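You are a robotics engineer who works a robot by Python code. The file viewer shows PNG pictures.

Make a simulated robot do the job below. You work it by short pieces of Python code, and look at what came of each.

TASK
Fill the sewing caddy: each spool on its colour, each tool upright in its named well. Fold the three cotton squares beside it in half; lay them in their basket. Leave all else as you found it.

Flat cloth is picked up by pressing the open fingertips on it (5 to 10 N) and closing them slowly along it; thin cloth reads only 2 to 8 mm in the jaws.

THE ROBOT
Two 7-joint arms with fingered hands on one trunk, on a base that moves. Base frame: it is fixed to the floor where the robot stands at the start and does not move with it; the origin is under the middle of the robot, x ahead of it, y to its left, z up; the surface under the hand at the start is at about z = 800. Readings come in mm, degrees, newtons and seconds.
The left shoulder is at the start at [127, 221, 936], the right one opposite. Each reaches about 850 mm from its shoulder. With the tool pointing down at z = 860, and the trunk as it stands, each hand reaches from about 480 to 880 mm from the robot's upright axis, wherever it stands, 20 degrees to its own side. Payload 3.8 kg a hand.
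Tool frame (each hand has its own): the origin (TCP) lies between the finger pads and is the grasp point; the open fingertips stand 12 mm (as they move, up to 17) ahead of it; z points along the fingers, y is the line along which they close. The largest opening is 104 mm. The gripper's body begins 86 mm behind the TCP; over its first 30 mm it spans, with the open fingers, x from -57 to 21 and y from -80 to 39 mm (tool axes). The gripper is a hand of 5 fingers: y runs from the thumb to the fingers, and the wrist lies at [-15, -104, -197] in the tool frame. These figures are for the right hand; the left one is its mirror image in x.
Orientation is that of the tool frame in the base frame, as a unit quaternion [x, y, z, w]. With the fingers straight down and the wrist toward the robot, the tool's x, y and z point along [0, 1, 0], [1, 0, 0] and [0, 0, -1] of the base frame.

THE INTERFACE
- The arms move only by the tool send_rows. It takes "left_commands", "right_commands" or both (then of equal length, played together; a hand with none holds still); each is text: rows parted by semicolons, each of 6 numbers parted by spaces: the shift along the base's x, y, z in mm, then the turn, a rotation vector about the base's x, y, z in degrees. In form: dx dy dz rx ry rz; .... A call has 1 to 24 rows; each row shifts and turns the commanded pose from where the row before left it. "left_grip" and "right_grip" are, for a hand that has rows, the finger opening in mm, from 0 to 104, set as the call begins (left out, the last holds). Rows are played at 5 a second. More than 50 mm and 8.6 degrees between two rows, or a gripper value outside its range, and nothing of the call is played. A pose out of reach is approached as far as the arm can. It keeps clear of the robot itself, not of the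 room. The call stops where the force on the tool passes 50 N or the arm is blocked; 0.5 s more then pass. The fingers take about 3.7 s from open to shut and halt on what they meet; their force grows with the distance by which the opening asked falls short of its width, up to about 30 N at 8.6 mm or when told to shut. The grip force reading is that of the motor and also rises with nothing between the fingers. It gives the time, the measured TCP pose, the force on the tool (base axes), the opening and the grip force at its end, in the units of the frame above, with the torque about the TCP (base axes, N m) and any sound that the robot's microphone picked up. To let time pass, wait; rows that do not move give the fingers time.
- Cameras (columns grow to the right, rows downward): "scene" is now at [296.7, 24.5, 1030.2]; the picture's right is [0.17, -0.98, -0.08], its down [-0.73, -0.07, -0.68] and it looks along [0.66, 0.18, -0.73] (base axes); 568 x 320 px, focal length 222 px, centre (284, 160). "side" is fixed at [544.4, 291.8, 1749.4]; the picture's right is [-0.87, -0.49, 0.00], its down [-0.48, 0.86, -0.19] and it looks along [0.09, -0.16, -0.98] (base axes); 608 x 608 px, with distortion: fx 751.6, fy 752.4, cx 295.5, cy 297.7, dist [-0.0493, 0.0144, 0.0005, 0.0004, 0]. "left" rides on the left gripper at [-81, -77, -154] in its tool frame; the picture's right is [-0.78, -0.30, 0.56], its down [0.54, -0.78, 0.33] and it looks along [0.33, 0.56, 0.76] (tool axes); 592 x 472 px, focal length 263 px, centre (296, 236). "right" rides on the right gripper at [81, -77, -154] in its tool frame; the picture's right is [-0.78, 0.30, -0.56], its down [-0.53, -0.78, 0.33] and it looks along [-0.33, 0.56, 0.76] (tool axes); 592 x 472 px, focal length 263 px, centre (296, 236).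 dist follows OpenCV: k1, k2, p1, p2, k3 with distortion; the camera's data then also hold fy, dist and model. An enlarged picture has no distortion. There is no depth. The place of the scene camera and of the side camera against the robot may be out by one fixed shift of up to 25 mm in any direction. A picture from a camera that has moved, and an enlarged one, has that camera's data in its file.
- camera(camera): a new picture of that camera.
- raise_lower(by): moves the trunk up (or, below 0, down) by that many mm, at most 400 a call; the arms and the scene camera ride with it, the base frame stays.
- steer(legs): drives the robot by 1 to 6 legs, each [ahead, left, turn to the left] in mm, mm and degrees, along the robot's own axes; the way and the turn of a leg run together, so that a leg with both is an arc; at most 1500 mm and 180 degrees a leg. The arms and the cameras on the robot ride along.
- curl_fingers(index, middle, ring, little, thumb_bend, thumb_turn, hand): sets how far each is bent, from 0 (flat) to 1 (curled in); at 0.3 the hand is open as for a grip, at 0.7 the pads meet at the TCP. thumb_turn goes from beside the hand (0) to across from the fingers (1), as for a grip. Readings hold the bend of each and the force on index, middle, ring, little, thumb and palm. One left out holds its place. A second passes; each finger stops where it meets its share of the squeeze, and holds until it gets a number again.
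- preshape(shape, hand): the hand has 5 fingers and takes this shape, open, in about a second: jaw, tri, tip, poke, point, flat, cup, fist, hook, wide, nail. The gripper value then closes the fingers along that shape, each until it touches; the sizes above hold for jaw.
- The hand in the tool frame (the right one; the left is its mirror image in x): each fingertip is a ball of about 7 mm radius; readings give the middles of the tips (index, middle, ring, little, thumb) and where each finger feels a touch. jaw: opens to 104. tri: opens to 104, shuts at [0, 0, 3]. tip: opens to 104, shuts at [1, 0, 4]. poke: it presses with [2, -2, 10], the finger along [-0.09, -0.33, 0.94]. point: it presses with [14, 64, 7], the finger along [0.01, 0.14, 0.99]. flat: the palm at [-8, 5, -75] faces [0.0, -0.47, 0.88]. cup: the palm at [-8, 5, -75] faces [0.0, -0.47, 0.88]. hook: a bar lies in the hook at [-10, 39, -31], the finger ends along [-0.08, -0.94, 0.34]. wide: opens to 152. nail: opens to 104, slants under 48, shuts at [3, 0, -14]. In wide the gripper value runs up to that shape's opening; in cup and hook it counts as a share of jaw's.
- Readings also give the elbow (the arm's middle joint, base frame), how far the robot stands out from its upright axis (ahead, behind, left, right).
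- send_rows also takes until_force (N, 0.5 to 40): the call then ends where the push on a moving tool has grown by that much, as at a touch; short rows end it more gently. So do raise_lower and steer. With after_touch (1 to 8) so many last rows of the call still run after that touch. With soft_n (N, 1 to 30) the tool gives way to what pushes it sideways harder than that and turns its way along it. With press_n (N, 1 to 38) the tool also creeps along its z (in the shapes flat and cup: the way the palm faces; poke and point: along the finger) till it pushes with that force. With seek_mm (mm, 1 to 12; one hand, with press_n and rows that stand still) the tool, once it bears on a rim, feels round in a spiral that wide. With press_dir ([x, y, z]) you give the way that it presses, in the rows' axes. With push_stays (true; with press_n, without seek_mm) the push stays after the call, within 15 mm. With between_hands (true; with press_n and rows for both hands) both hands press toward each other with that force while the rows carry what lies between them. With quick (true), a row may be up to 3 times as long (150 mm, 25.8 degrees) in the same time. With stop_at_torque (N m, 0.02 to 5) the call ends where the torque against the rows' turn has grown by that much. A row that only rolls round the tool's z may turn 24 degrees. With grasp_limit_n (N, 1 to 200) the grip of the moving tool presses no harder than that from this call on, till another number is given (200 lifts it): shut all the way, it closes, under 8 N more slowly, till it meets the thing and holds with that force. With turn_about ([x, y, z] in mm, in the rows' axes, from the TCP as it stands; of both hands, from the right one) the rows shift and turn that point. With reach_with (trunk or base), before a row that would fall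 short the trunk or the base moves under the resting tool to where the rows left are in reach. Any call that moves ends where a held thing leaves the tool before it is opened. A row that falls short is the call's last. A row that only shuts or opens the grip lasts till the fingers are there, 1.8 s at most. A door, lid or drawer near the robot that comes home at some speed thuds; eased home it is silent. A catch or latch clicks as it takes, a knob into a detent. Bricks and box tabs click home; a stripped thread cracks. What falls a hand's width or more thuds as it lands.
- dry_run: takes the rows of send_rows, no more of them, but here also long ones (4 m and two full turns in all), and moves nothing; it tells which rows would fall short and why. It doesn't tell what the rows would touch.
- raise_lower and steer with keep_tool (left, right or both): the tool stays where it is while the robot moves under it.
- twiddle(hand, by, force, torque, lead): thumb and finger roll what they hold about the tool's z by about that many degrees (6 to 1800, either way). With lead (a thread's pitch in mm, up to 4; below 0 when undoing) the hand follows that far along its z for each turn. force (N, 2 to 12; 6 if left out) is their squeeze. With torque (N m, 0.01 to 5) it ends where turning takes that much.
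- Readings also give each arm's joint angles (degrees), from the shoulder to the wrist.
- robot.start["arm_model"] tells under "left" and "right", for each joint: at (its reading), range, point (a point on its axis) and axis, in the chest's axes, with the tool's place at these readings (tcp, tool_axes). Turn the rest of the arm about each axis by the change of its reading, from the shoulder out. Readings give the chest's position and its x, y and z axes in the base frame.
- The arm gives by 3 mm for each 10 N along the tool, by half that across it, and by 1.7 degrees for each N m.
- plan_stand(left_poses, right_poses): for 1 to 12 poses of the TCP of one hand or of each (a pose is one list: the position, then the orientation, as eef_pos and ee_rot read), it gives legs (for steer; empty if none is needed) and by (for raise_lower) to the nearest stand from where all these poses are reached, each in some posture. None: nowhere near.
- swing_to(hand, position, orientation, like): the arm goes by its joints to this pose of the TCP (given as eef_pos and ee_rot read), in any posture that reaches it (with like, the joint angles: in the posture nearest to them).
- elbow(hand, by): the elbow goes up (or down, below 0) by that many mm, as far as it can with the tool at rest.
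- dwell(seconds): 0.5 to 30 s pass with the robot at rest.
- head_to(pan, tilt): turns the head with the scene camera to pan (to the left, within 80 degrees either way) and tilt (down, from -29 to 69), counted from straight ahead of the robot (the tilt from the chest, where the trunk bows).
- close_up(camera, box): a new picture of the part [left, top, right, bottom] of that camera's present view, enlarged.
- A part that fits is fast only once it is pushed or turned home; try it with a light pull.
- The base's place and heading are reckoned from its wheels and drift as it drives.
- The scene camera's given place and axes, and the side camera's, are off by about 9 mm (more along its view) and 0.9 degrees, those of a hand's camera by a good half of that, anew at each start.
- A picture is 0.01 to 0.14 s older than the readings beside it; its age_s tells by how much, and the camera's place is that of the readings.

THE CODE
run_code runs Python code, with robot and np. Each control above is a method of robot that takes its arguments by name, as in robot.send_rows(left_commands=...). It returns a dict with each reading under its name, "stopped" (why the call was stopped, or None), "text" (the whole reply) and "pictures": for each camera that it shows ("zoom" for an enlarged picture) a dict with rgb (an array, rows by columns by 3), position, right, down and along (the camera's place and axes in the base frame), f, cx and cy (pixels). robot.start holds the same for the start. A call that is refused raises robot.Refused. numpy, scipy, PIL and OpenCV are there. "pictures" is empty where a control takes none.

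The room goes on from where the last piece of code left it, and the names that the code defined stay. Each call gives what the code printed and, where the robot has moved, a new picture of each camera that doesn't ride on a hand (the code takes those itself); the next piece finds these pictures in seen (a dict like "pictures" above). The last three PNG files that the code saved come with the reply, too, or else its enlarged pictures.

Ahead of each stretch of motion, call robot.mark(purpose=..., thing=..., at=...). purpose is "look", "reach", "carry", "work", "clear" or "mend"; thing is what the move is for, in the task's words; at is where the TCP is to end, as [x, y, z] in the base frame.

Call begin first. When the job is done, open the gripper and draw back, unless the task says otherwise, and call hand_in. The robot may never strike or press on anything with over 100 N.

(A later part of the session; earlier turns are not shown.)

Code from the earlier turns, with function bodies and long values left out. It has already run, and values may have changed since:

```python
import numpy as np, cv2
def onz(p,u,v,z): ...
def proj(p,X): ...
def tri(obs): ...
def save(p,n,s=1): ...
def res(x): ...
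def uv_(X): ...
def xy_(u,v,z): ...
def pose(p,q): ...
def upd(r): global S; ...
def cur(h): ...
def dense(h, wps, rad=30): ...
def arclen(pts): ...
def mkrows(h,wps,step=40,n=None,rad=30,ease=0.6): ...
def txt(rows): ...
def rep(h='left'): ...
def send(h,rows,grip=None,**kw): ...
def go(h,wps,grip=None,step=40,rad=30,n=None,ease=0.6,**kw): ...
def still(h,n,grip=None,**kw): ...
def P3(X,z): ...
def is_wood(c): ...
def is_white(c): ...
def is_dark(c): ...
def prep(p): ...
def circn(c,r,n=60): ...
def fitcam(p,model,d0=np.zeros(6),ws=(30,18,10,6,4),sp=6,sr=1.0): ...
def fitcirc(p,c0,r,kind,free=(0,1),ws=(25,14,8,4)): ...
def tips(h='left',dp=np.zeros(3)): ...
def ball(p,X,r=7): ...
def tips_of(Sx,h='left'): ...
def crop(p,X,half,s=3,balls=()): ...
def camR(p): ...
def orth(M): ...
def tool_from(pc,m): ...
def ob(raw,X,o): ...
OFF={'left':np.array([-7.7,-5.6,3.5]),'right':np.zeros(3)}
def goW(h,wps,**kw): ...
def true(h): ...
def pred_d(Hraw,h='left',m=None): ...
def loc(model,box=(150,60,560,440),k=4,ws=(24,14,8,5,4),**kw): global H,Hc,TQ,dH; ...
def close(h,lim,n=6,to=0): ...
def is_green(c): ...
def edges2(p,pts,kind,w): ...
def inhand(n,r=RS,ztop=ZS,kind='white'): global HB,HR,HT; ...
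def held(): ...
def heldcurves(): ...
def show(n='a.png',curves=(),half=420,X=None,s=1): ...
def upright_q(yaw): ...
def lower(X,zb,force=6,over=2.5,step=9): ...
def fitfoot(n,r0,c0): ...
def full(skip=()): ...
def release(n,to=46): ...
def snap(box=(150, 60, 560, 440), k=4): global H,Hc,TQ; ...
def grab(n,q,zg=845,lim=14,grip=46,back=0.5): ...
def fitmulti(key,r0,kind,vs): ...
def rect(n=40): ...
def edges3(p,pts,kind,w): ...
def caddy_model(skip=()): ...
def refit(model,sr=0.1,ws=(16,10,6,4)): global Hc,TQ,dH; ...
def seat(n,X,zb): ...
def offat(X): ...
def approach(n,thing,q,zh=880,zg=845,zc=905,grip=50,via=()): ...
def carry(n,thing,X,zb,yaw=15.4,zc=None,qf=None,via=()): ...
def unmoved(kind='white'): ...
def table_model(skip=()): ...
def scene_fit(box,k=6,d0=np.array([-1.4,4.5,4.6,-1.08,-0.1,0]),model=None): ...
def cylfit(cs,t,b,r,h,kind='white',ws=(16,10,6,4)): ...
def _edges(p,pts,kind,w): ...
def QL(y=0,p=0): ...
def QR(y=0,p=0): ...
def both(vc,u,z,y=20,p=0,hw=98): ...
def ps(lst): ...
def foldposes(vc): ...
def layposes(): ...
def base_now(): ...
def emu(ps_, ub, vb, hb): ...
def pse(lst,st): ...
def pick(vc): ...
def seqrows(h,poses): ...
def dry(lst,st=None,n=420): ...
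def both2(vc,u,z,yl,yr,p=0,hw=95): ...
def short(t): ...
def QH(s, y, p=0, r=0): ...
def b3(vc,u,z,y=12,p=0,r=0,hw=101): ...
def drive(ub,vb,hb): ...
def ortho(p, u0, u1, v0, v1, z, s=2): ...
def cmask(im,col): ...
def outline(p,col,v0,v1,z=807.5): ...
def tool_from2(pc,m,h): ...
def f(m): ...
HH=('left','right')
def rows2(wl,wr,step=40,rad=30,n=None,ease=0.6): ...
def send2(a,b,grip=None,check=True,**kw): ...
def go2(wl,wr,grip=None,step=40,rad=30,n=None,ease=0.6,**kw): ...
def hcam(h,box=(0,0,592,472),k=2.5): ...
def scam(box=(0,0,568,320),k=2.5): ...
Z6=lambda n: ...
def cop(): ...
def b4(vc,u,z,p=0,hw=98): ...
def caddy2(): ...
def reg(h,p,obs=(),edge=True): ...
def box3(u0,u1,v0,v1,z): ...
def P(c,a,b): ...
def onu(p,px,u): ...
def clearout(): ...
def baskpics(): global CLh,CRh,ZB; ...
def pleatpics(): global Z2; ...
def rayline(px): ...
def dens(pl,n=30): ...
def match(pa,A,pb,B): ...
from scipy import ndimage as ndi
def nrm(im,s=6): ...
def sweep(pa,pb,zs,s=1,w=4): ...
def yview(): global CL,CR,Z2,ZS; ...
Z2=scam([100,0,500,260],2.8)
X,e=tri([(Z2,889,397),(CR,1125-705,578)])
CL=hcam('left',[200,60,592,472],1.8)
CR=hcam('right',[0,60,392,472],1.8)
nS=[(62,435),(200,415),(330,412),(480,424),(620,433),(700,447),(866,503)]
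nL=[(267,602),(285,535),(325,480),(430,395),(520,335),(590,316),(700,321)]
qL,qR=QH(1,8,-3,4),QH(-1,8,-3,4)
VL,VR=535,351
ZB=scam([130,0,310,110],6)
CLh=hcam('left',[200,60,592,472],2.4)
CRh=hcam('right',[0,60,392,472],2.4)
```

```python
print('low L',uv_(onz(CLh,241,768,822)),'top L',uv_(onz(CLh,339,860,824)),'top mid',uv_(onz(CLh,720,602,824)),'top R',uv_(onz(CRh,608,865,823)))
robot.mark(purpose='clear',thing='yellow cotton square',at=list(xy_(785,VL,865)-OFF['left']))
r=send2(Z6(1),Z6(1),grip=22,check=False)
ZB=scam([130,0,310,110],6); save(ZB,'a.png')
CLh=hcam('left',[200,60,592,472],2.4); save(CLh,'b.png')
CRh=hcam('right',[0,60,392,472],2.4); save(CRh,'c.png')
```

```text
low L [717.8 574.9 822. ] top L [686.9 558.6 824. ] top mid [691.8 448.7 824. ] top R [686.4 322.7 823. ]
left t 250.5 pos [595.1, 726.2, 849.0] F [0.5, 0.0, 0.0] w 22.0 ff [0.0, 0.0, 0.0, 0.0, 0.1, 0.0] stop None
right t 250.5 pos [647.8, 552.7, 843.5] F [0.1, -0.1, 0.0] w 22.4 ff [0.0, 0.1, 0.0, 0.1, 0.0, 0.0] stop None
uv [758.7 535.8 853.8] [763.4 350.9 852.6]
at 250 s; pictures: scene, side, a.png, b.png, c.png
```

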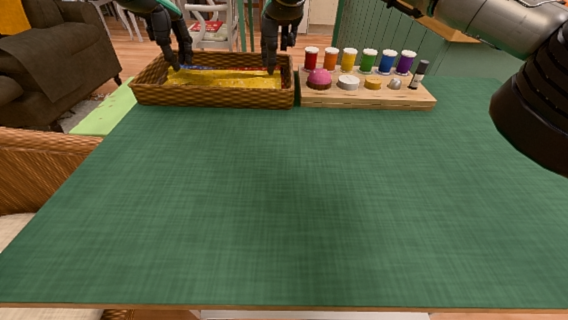

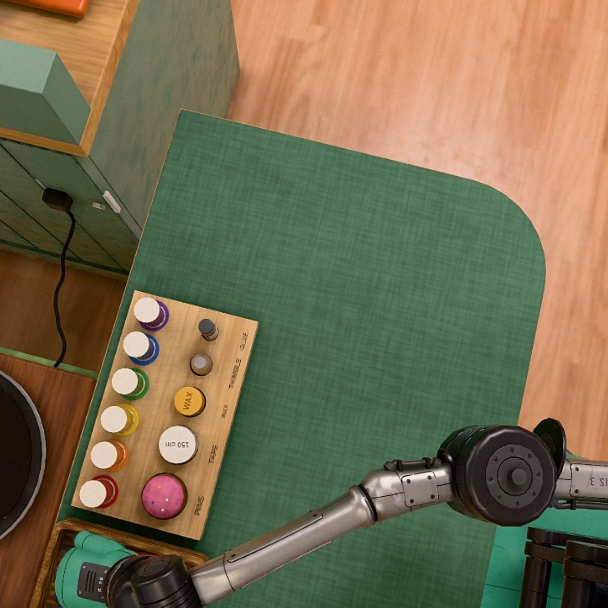

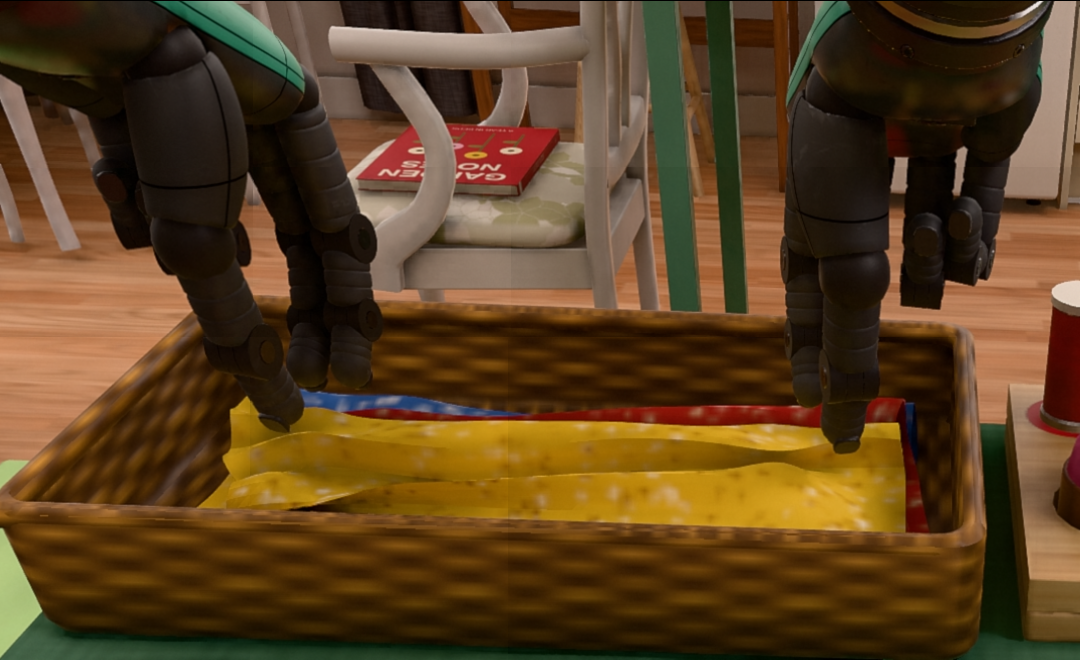

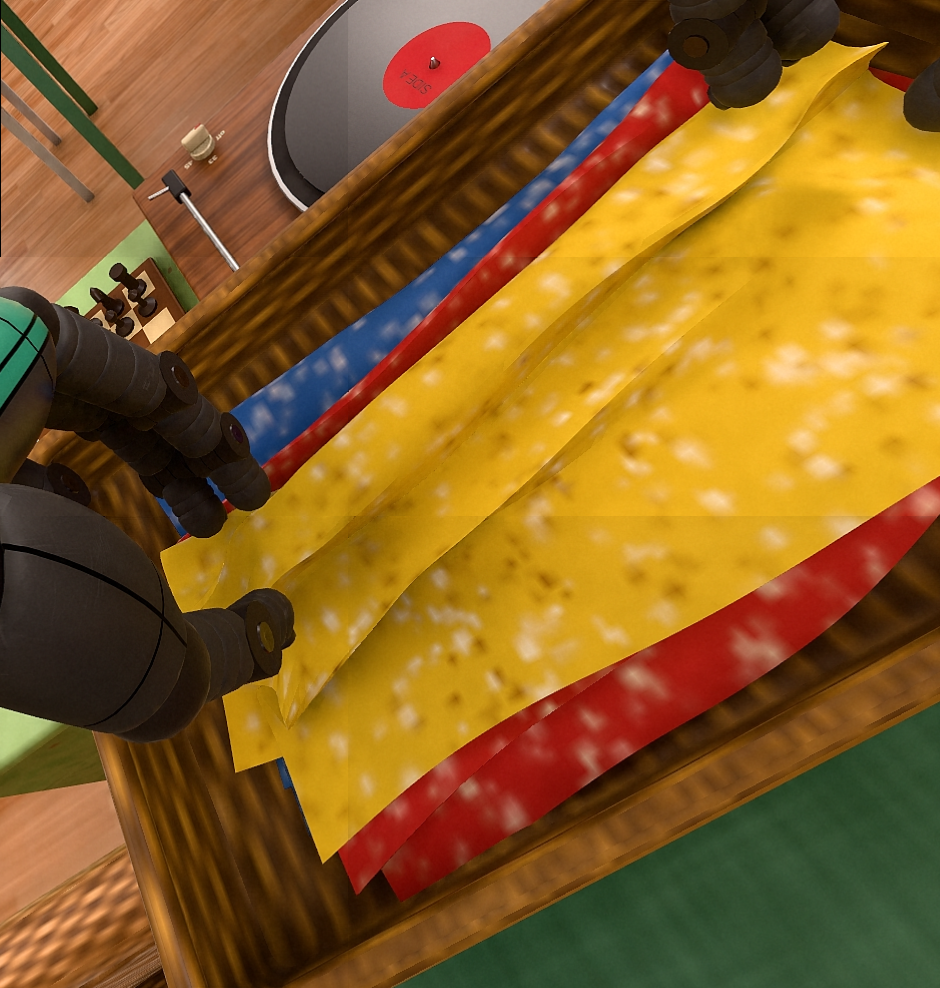

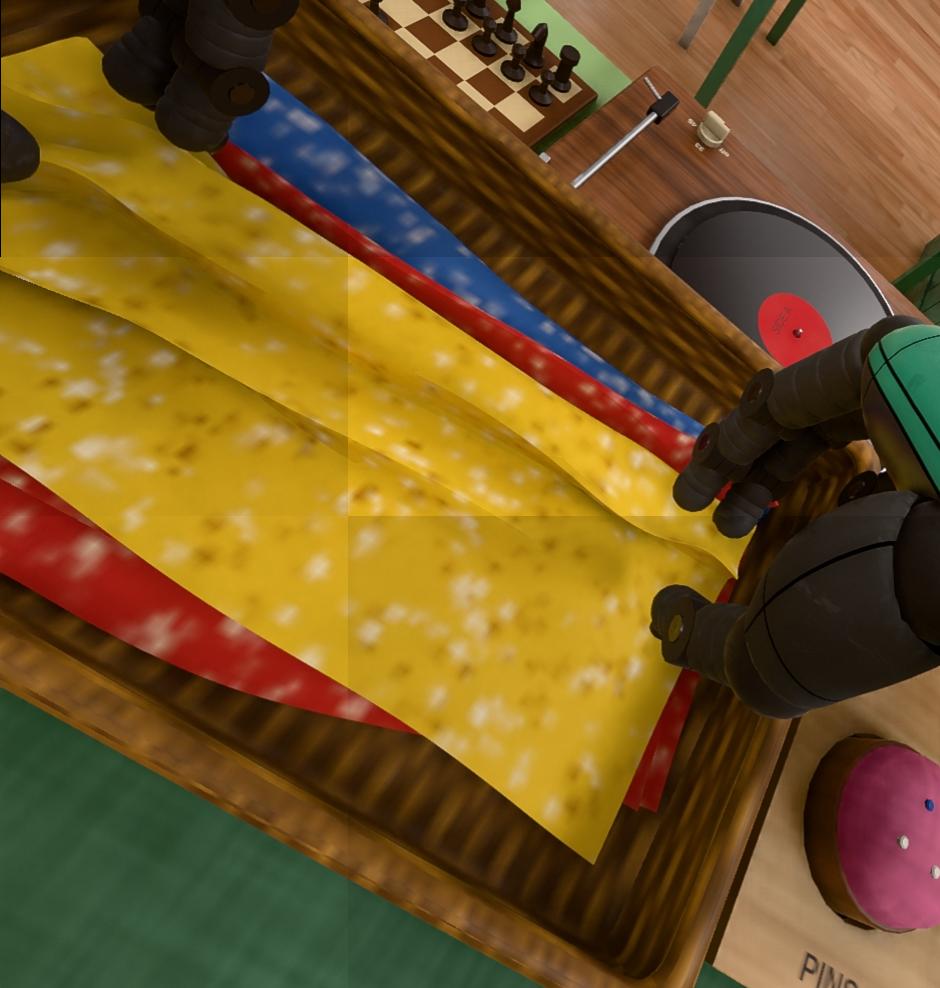

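```python
CL=hcam('left',[0,0,592,472],2); CR=hcam('right',[0,0,592,472],2); ZB=scam([130,30,310,110],6)
def sweep2(pa,pb,zs,box=(670,830,305,590),s=1.5,w=4):
    sc=[]
    for z in zs:
        a,uu,vv=ortho(pa,*box,z,s); b,_,_=ortho(pb,*box,z,s)
        ok=(a[...,0]>90)&(b[...,0]>90)
        a,b=nrm(a,8),nrm(b,8); G=lambda x:ndi.gaussian_filter(x,(w*0.7,w*2.5))
        c=G(a*b)/np.sqrt(G(a*a)*G(b*b)+1e-9); c[~ndi.binary_erosion(ok,iterations=4)]=-1; sc.append(c)
    return np.array(sc),uu,vv
zs=np.arange(812,856,1.0); s,uu,vv=sweep2(CL,CR,zs)
H=zs[s.argmax(0)]; c=cv2.applyColorMap(np.clip((H-812)*6,0,255).astype(np.uint8),cv2.COLORMAP_TURBO)[...,::-1].copy(); c[s.max(0)<0.5]=0
for v in (360,400,450,500,530):
    j=np.abs(vv[0]-v).argmin(); print(v,[(int(round(uu[i,j])),int(H[i,j]) if s[:,i,j].max()>.5 else 0) for i in range(54,210,6)])
a,_,_=ortho(CL,670,830,305,590,833,3); b,_,_=ortho(CR,670,830,305,590,833,3)
save(np.vstack([np.hstack([a,b]),np.hstack([cv2.resize(c,(a.shape[1],a.shape[0]))]*2)]),'a.png')
zs_=scam([155,55,225,90],15); save(zs_,'b.png'); zr_=scam([225,55,295,90],15); save(zr_,'c.png')
print(uv_(CL['position']),uv_(CR['position']))
```

```text
360 [(794, 0), (790, 0), (786, 0), (782, 826), (778, 828), (774, 829), (770, 822), (766, 825), (762, 820), (758, 824), (754, 0), (750, 823), (746, 824), (742, 847), (738, 0), (734, 0), (730, 0), (726, 0), (722, 0), (718, 0), (714, 0), (710, 0), (706, 0), (702, 0), (698, 0), (694, 0)]
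400 [(794, 830), (790, 835), (786, 829), (782, 833), (778, 833), (774, 834), (770, 820), (766, 831), (762, 840), (758, 848), (754, 855), (750, 828), (746, 830), (742, 829), (738, 827), (734, 818), (730, 816), (726, 817), (722, 820), (718, 821), (714, 816), (710, 817), (706, 0), (702, 0), (698, 0), (694, 812)]
450 [(794, 823), (790, 830), (786, 836), (782, 843), (778, 850), (774, 836), (770, 837), (766, 838), (762, 825), (758, 821), (754, 821), (750, 825), (746, 828), (742, 830), (738, 823), (734, 826), (730, 819), (726, 819), (722, 819), (718, 819), (714, 820), (710, 822), (706, 826), (702, 820), (698, 820), (694, 850)]
500 [(794, 0), (790, 0), (786, 814), (782, 823), (778, 829), (774, 834), (770, 838), (766, 836), (762, 838), (758, 840), (754, 823), (750, 826), (746, 847), (742, 817), (738, 828), (734, 0), (730, 819), (726, 0), (722, 823), (718, 826), (714, 819), (710, 817), (706, 819), (702, 821), (698, 0), (694, 0)]
530 [(794, 0), (790, 0), (786, 0), (782, 815), (778, 822), (774, 831), (770, 837), (766, 840), (762, 835), (758, 836), (754, 816), (750, 823), (746, 825), (742, 0), (738, 825), (734, 815), (730, 824), (726, 0), (722, 0), (718, 0), (714, 0), (710, 0), (706, 0), (702, 0), (698, 0), (694, 0)]
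[ 686.7  480.4 1005.2] [ 686.4  409.6 1017.6]
at 250 s; pictures: a.png, b.png, c.png
```

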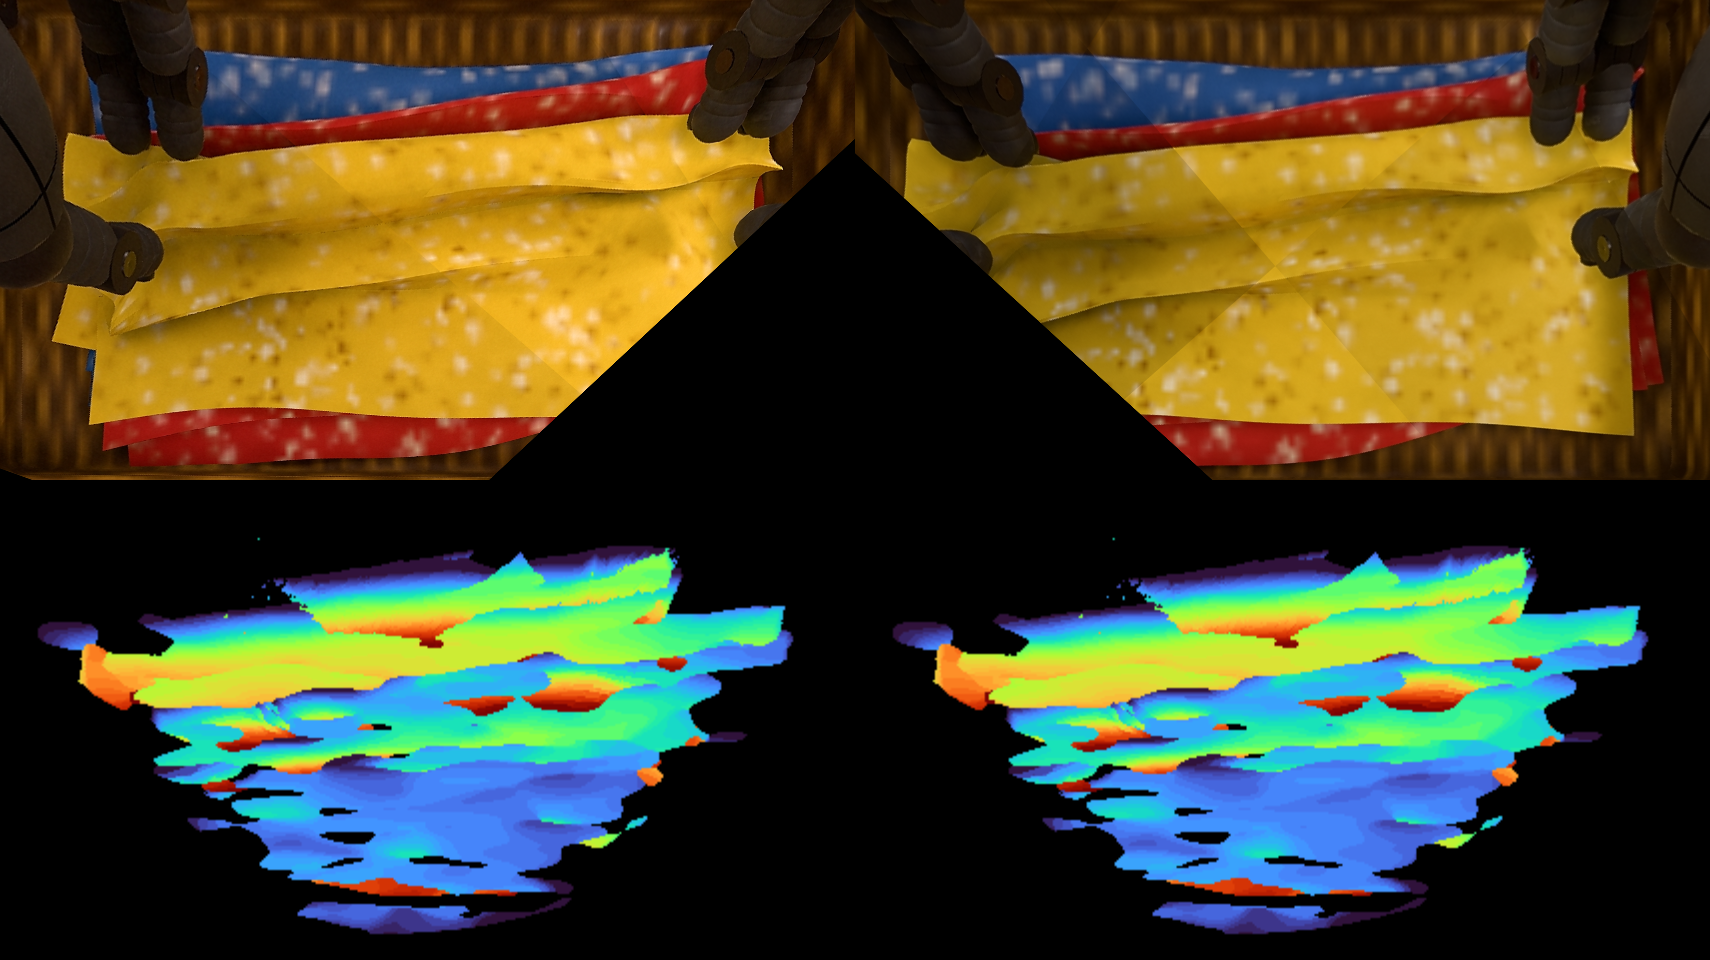

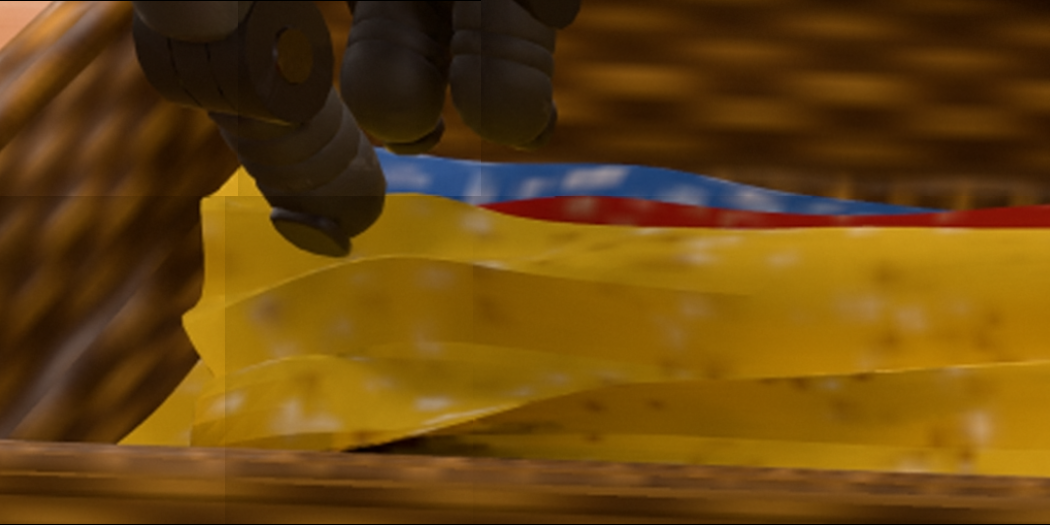

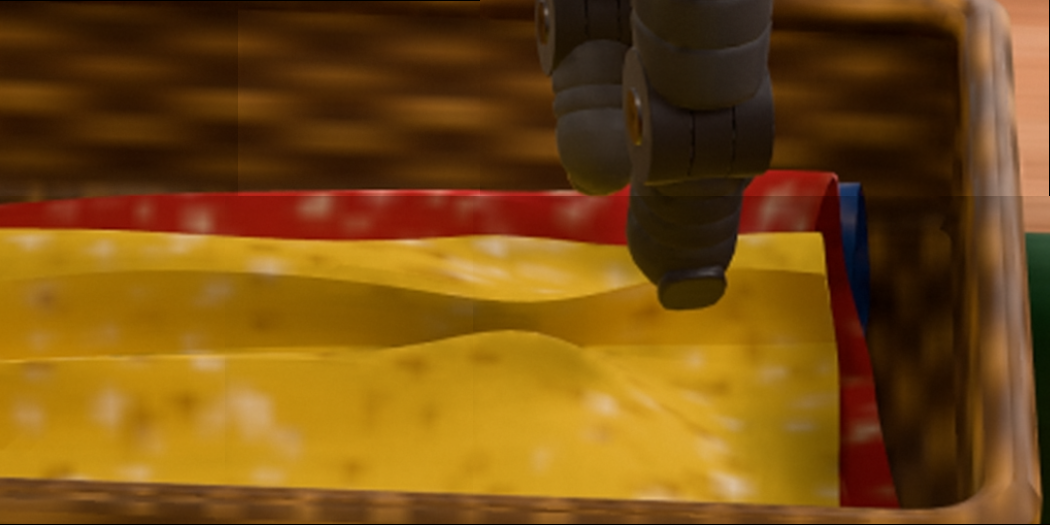

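```python
zl=hcam('left',[250,220,400,380],6); zr=hcam('right',[200,200,350,360],6)
def mark_tips(p,hs):
    im=p['rgb'].copy()
    for h in hs:
        for t in tips(h,OFF[h])[[0,1,4]]:
            c=proj(p,t); rr=7*p['f']/np.linalg.norm(t-p['position']); cv2.circle(im,(int(c[0]),int(c[1])),int(rr),(0,255,255),1)
    return im
save(np.hstack([mark_tips(zl,['left']),mark_tips(zr,['right'])]),'a.png')
save(np.vstack([mark_tips(zs_,['left']),mark_tips(zr_,['right'])]),'b.png')
for h in HH: print(h,np.round([uv_(t) for t in tips(h,OFF[h])[[0,1,4]]],1).tolist())
c2L=[(275,582),(330,540),(420,470),(520,360),(600,285),(660,245),(730,195),(790,140),(830,85),(886,43)]
c2Sl=[(225,305),(300,272),(400,256),(500,268),(620,288),(750,296)]
c2Sr=[(0,283),(150,271),(300,275),(420,292),(520,301),(620,287),(760,270),(826,273)]
print('crest2 left',match(zs_,c2Sl,CLh,c2L)); print('crest2 right',match(zr_,c2Sr,CLh,c2L))
fL=[(161,552),(200,535),(270,495),(350,418),(450,335),(560,240),(650,155),(710,103),(790,65),(835,42)]
fSl=[(240,168),(400,193),(480,204),(560,222),(750,228),(1040,228)]; fSr=[(0,229),(200,233),(400,239),(500,236),(620,244),(822,233)]
print('far left',match(zs_,fSl,CLh,fL)); print('far right',match(zr_,fSr,CLh,fL))
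```

```text
left [[774.8, 525.5, 849.2], [777.5, 542.2, 847.6], [740.6, 538.3, 851.3]]
right [[780.5, 361.8, 848.2], [782.7, 344.8, 847.7], [743.9, 348.4, 850.4]]
crest2 left [[752.9 550.5 825.3  11.7]
 [753.  544.1 830.2   6.6]
 [754.2 536.9 832.5   0. ]
 [755.1 523.4 830.8   0.1]
 [756.9 507.8 827.7   0.1]
 [757.7 489.3 826.9   0.2]]
crest2 right [[765.8 447.8 826.7   0.1]
 [768.5 426.2 828.2   0.1]
 [769.9 404.5 827.7   0.1]
 [769.9 386.9 825.9   0. ]
 [770.3 372.1 824.9   0. ]
 [771.3 357.4 827.1   0.1]
 [776.6 336.7 828.1   0. ]
 [776.5 326.8 828.1   0. ]]
far left [[787.3 570.2 829.8   1.6]
 [783.4 547.5 828.8   0.2]
 [781.7 535.  828.4   0.1]
 [782.  524.  825.9   0. ]
 [786.3 497.  824.2   0.2]
 [788.2 453.7 825.1   0.2]]
far right [[788.4 452.3 824.9   0.1]
 [790.8 422.6 824.3   0.1]
 [794.3 392.5 823.    0. ]
 [795.8 377.2 823.5   0.1]
 [798.3 359.  821.7   0.1]
 [786.4 328.4 828.7   1.3]]
at 250 s; pictures: a.png, b.png
```

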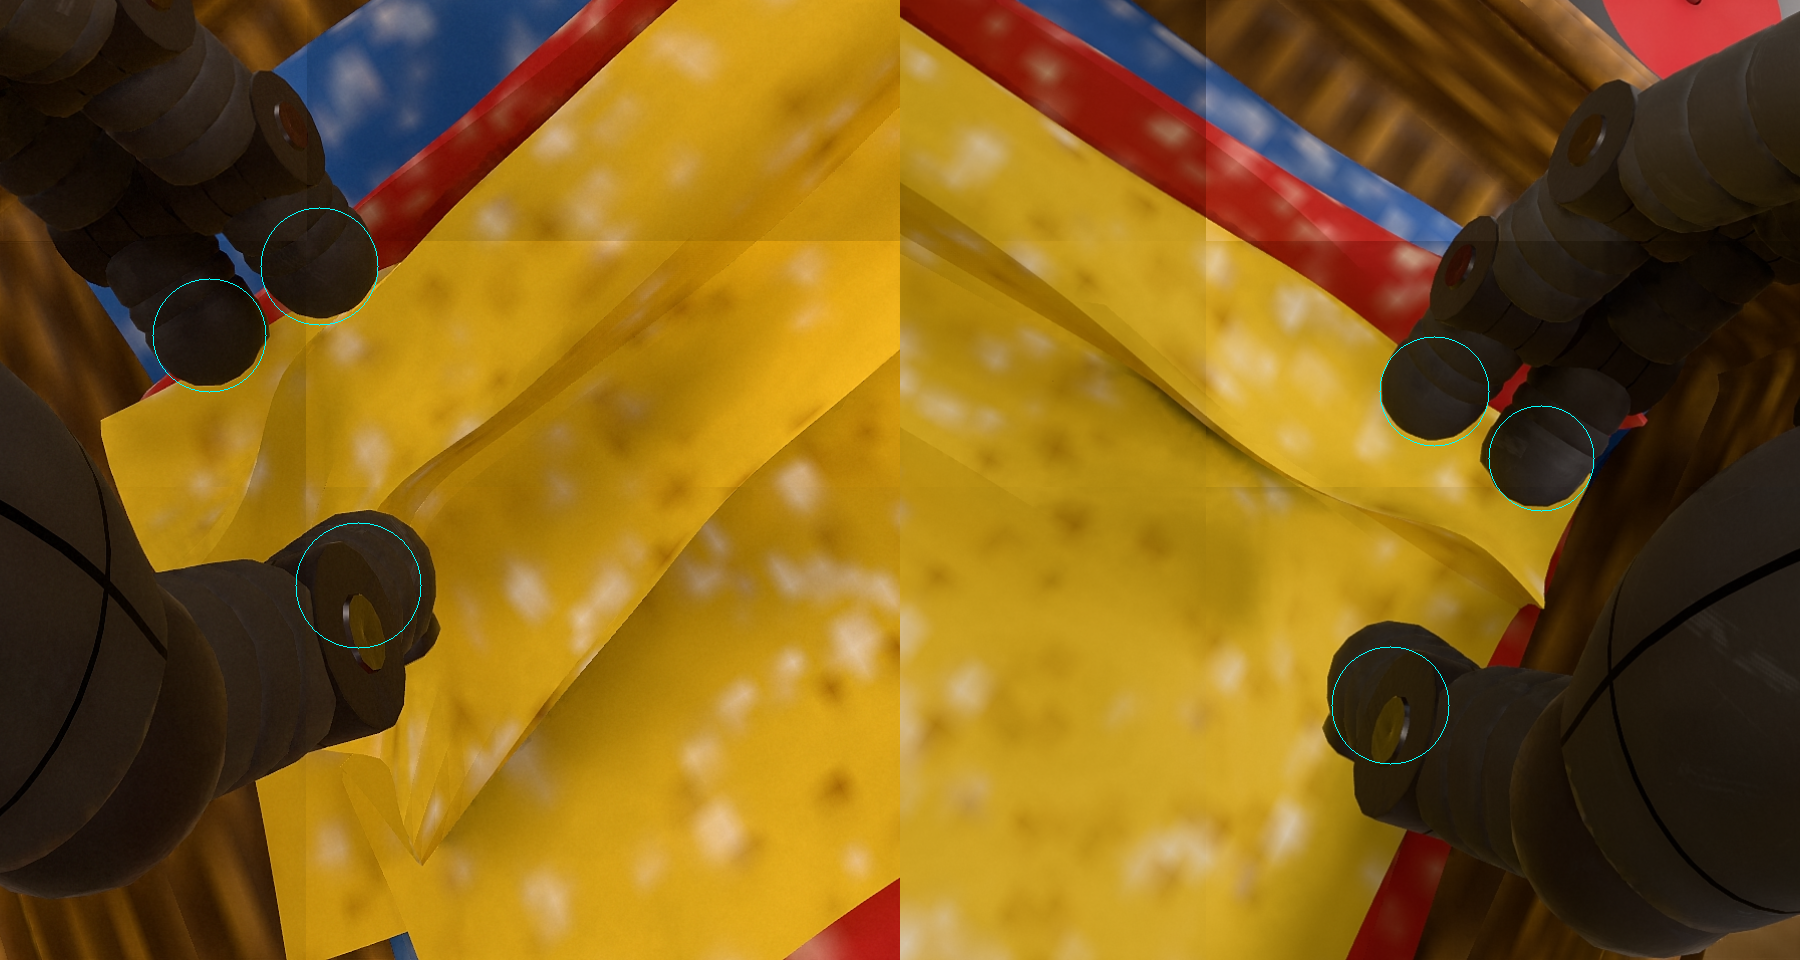

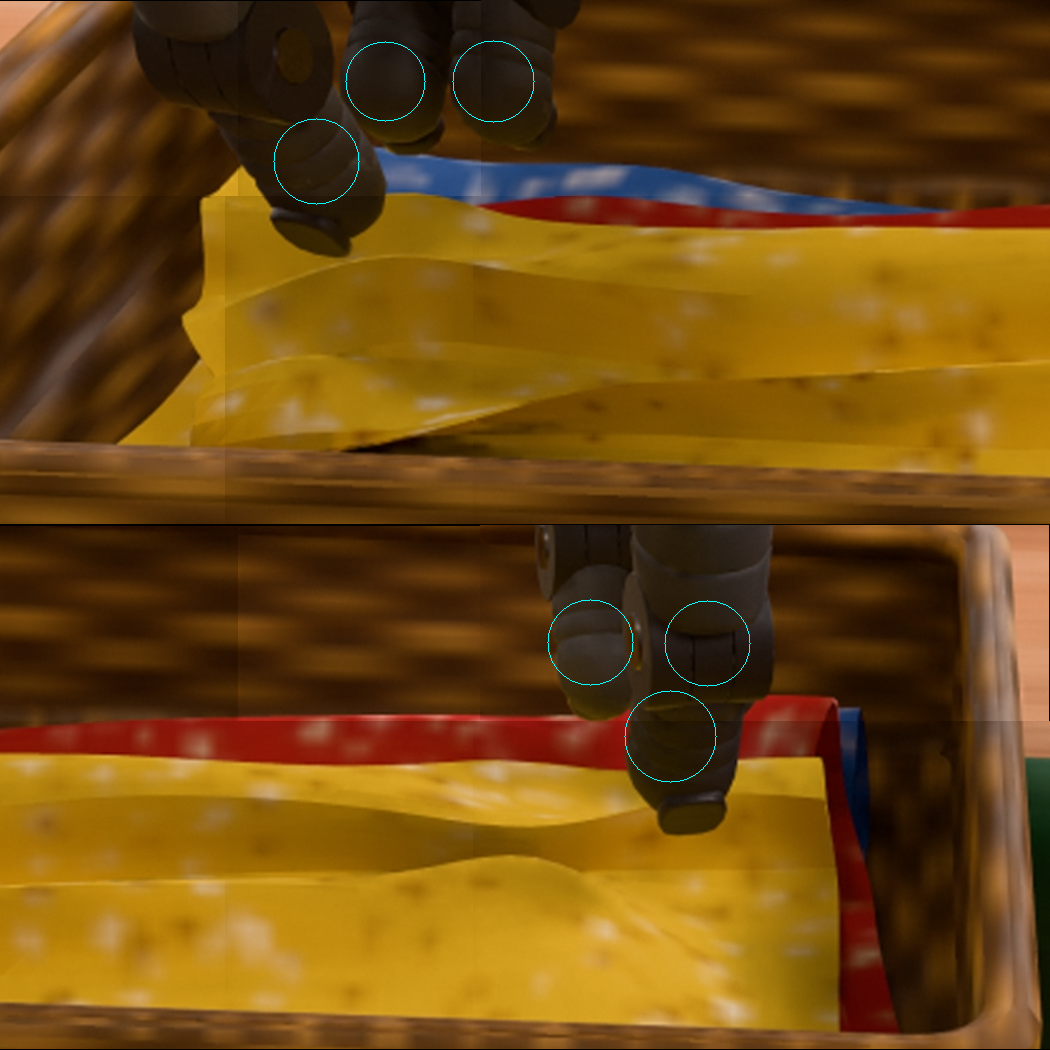

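```python
qL,qR=QH(1,8,3,3),QH(-1,8,3,3)
robot.mark(purpose='mend',thing='yellow cotton square',at=list(xy_(768,537,840)-OFF['left']))
r=go2([(xy_(768,537,853),qL),(xy_(768,537,840),None)],[(xy_(782,339,852),qR),(xy_(782,339,837),None)],n=5,rad=6,ease=0.3,left_grip=32,right_grip=19)
def boxview():
    global zl,zr,zs_,zr_
    zl=hcam('left',[250,220,400,380],6); zr=hcam('right',[200,200,350,360],6); zs_=scam([155,55,225,90],15); zr_=scam([232,55,302,90],15)
    save(np.hstack([zl['rgb'],zr['rgb']]),'a.png'); save(np.vstack([zs_['rgb'],zr_['rgb']]),'b.png')
    for h in HH: print(h,np.round([uv_(t) for t in tips(h,OFF[h])[[0,1,4]]],1).tolist())
boxview()
```

```text
left t 251.9 pos [603.0, 730.5, 835.6] F [0.2, 0.1, 0.1] w 30.4 ff [0.0, 0.0, 0.0, 0.1, 0.1, 0.0] stop None
right t 251.9 pos [669.2, 546.2, 828.2] F [0.4, 0.3, 0.1] w 20.0 ff [0.1, 0.0, 0.0, 0.0, 0.0, 0.1] stop None
uv [767.5 537.8 840.4] [782.3 338.9 837.3]
left [[788.8, 527.0, 838.0], [791.7, 543.0, 837.3], [743.3, 540.9, 836.3]]
right [[798.3, 350.4, 834.4], [800.4, 333.4, 834.5], [765.4, 336.6, 833.3]]
at 252 s; pictures: scene, side, a.png, b.png
```

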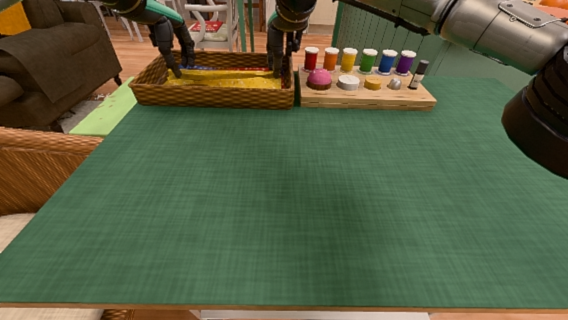

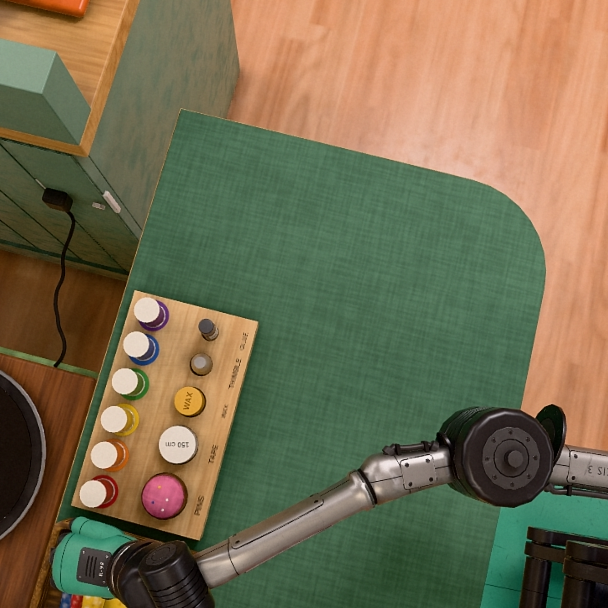

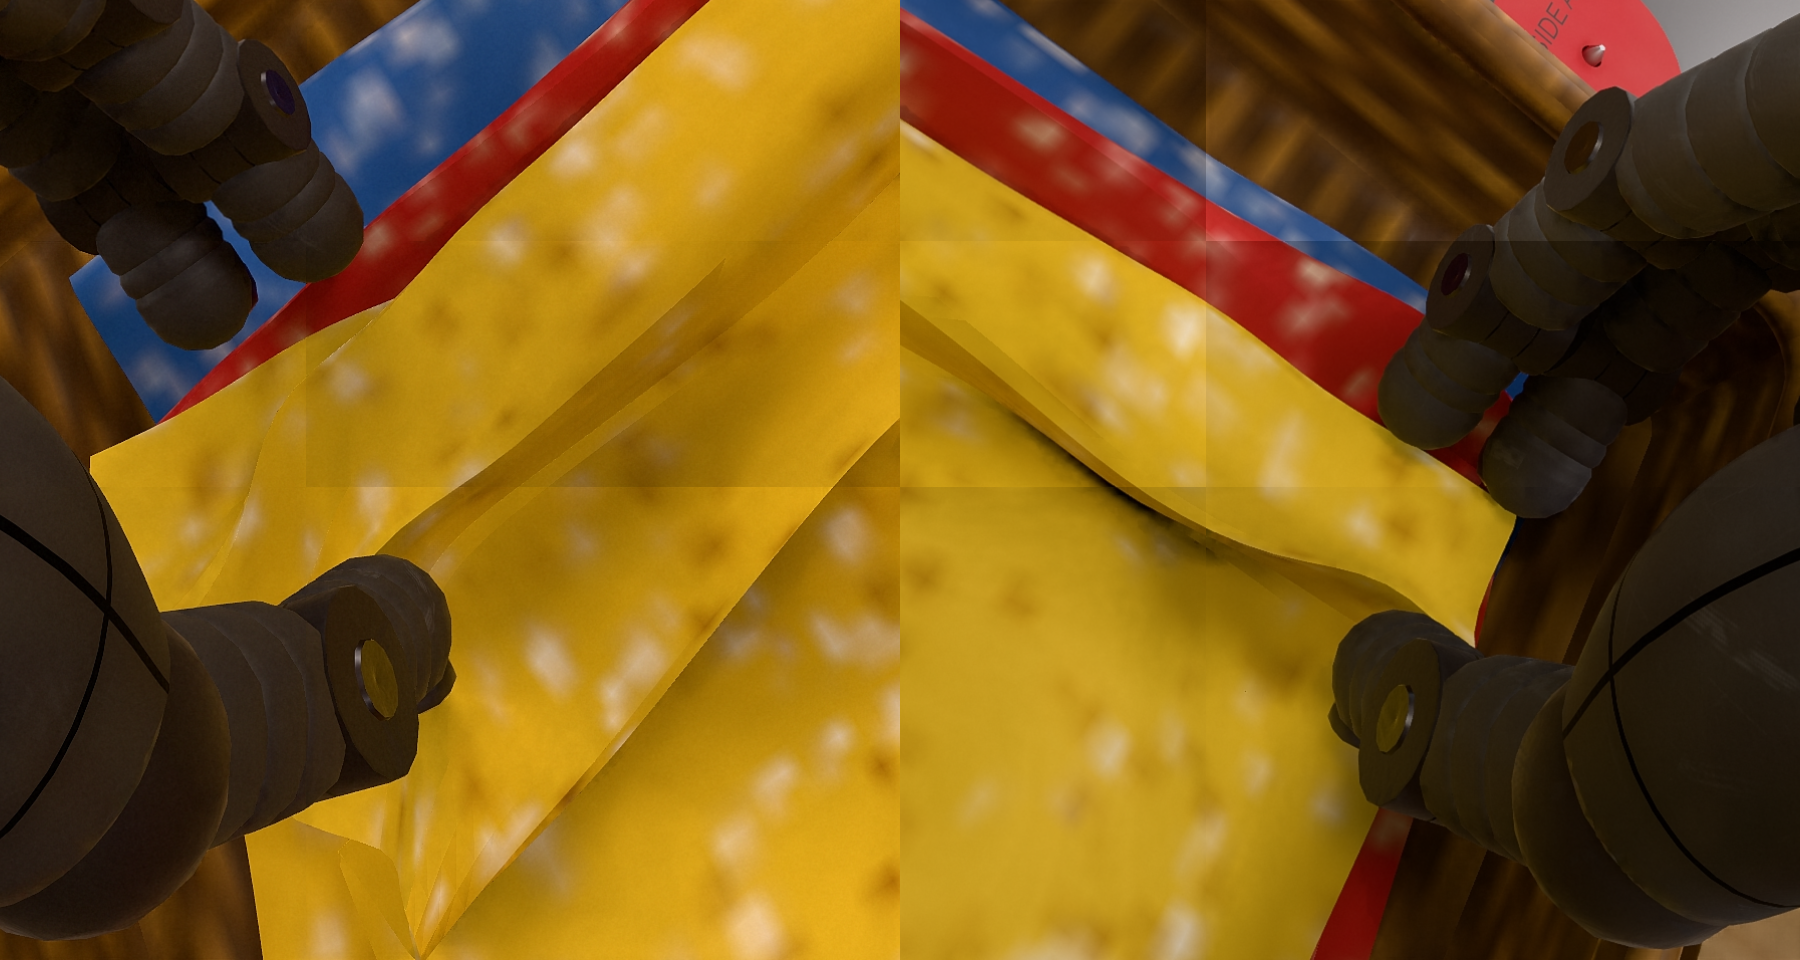

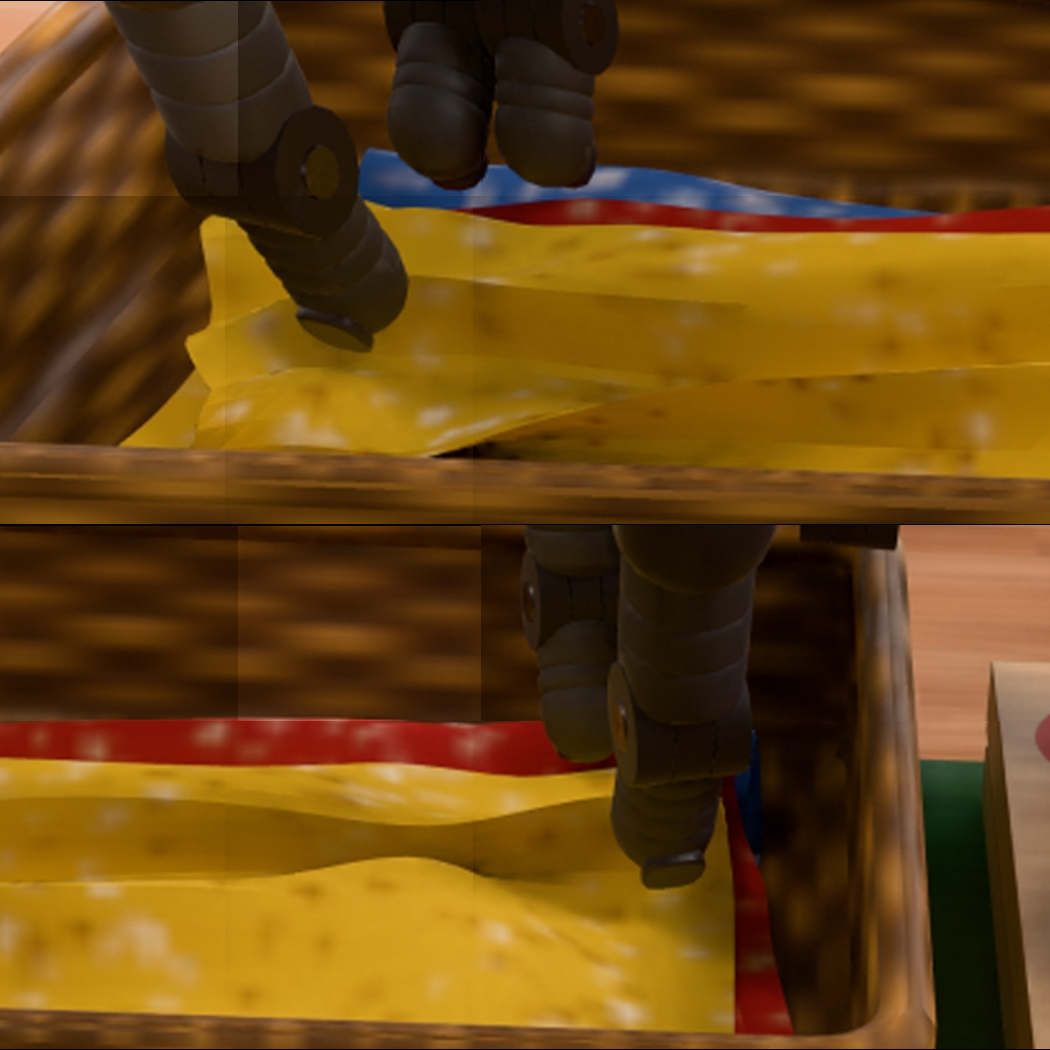

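```python
a=np.zeros((7,6)); b=np.zeros((7,6))
a[1,2]=-1; a[2,2]=-1.5; a[3,2]=-1.5; b[0,2]=-1.5; b[1,2]=-1.5
r=send2(a,b,grip=0,check=False,grasp_limit_n=15)
boxview()
```

```text
left t 253.9 pos [603.0, 729.4, 831.4] F [0.0, -0.1, 0.7] w 0.0 ff [0.0, 0.0, 0.1, 0.0, 0.0, 0.0] stop None
right t 253.9 pos [668.9, 546.4, 825.6] F [0.2, 0.2, 0.0] w 0.0 ff [0.1, 0.0, 0.0, 0.0, 0.0, 0.1] stop None
uv [767.2 536.8 836.2] [782.1 339.2 834.7]
left [[767.1, 527.0, 832.0], [767.6, 543.5, 831.3], [763.3, 536.3, 832.3]]
right [[779.6, 348.8, 831.9], [782.4, 329.6, 830.0], [779.0, 338.8, 831.7]]
at 254 s; pictures: scene, side, a.png, b.png
```

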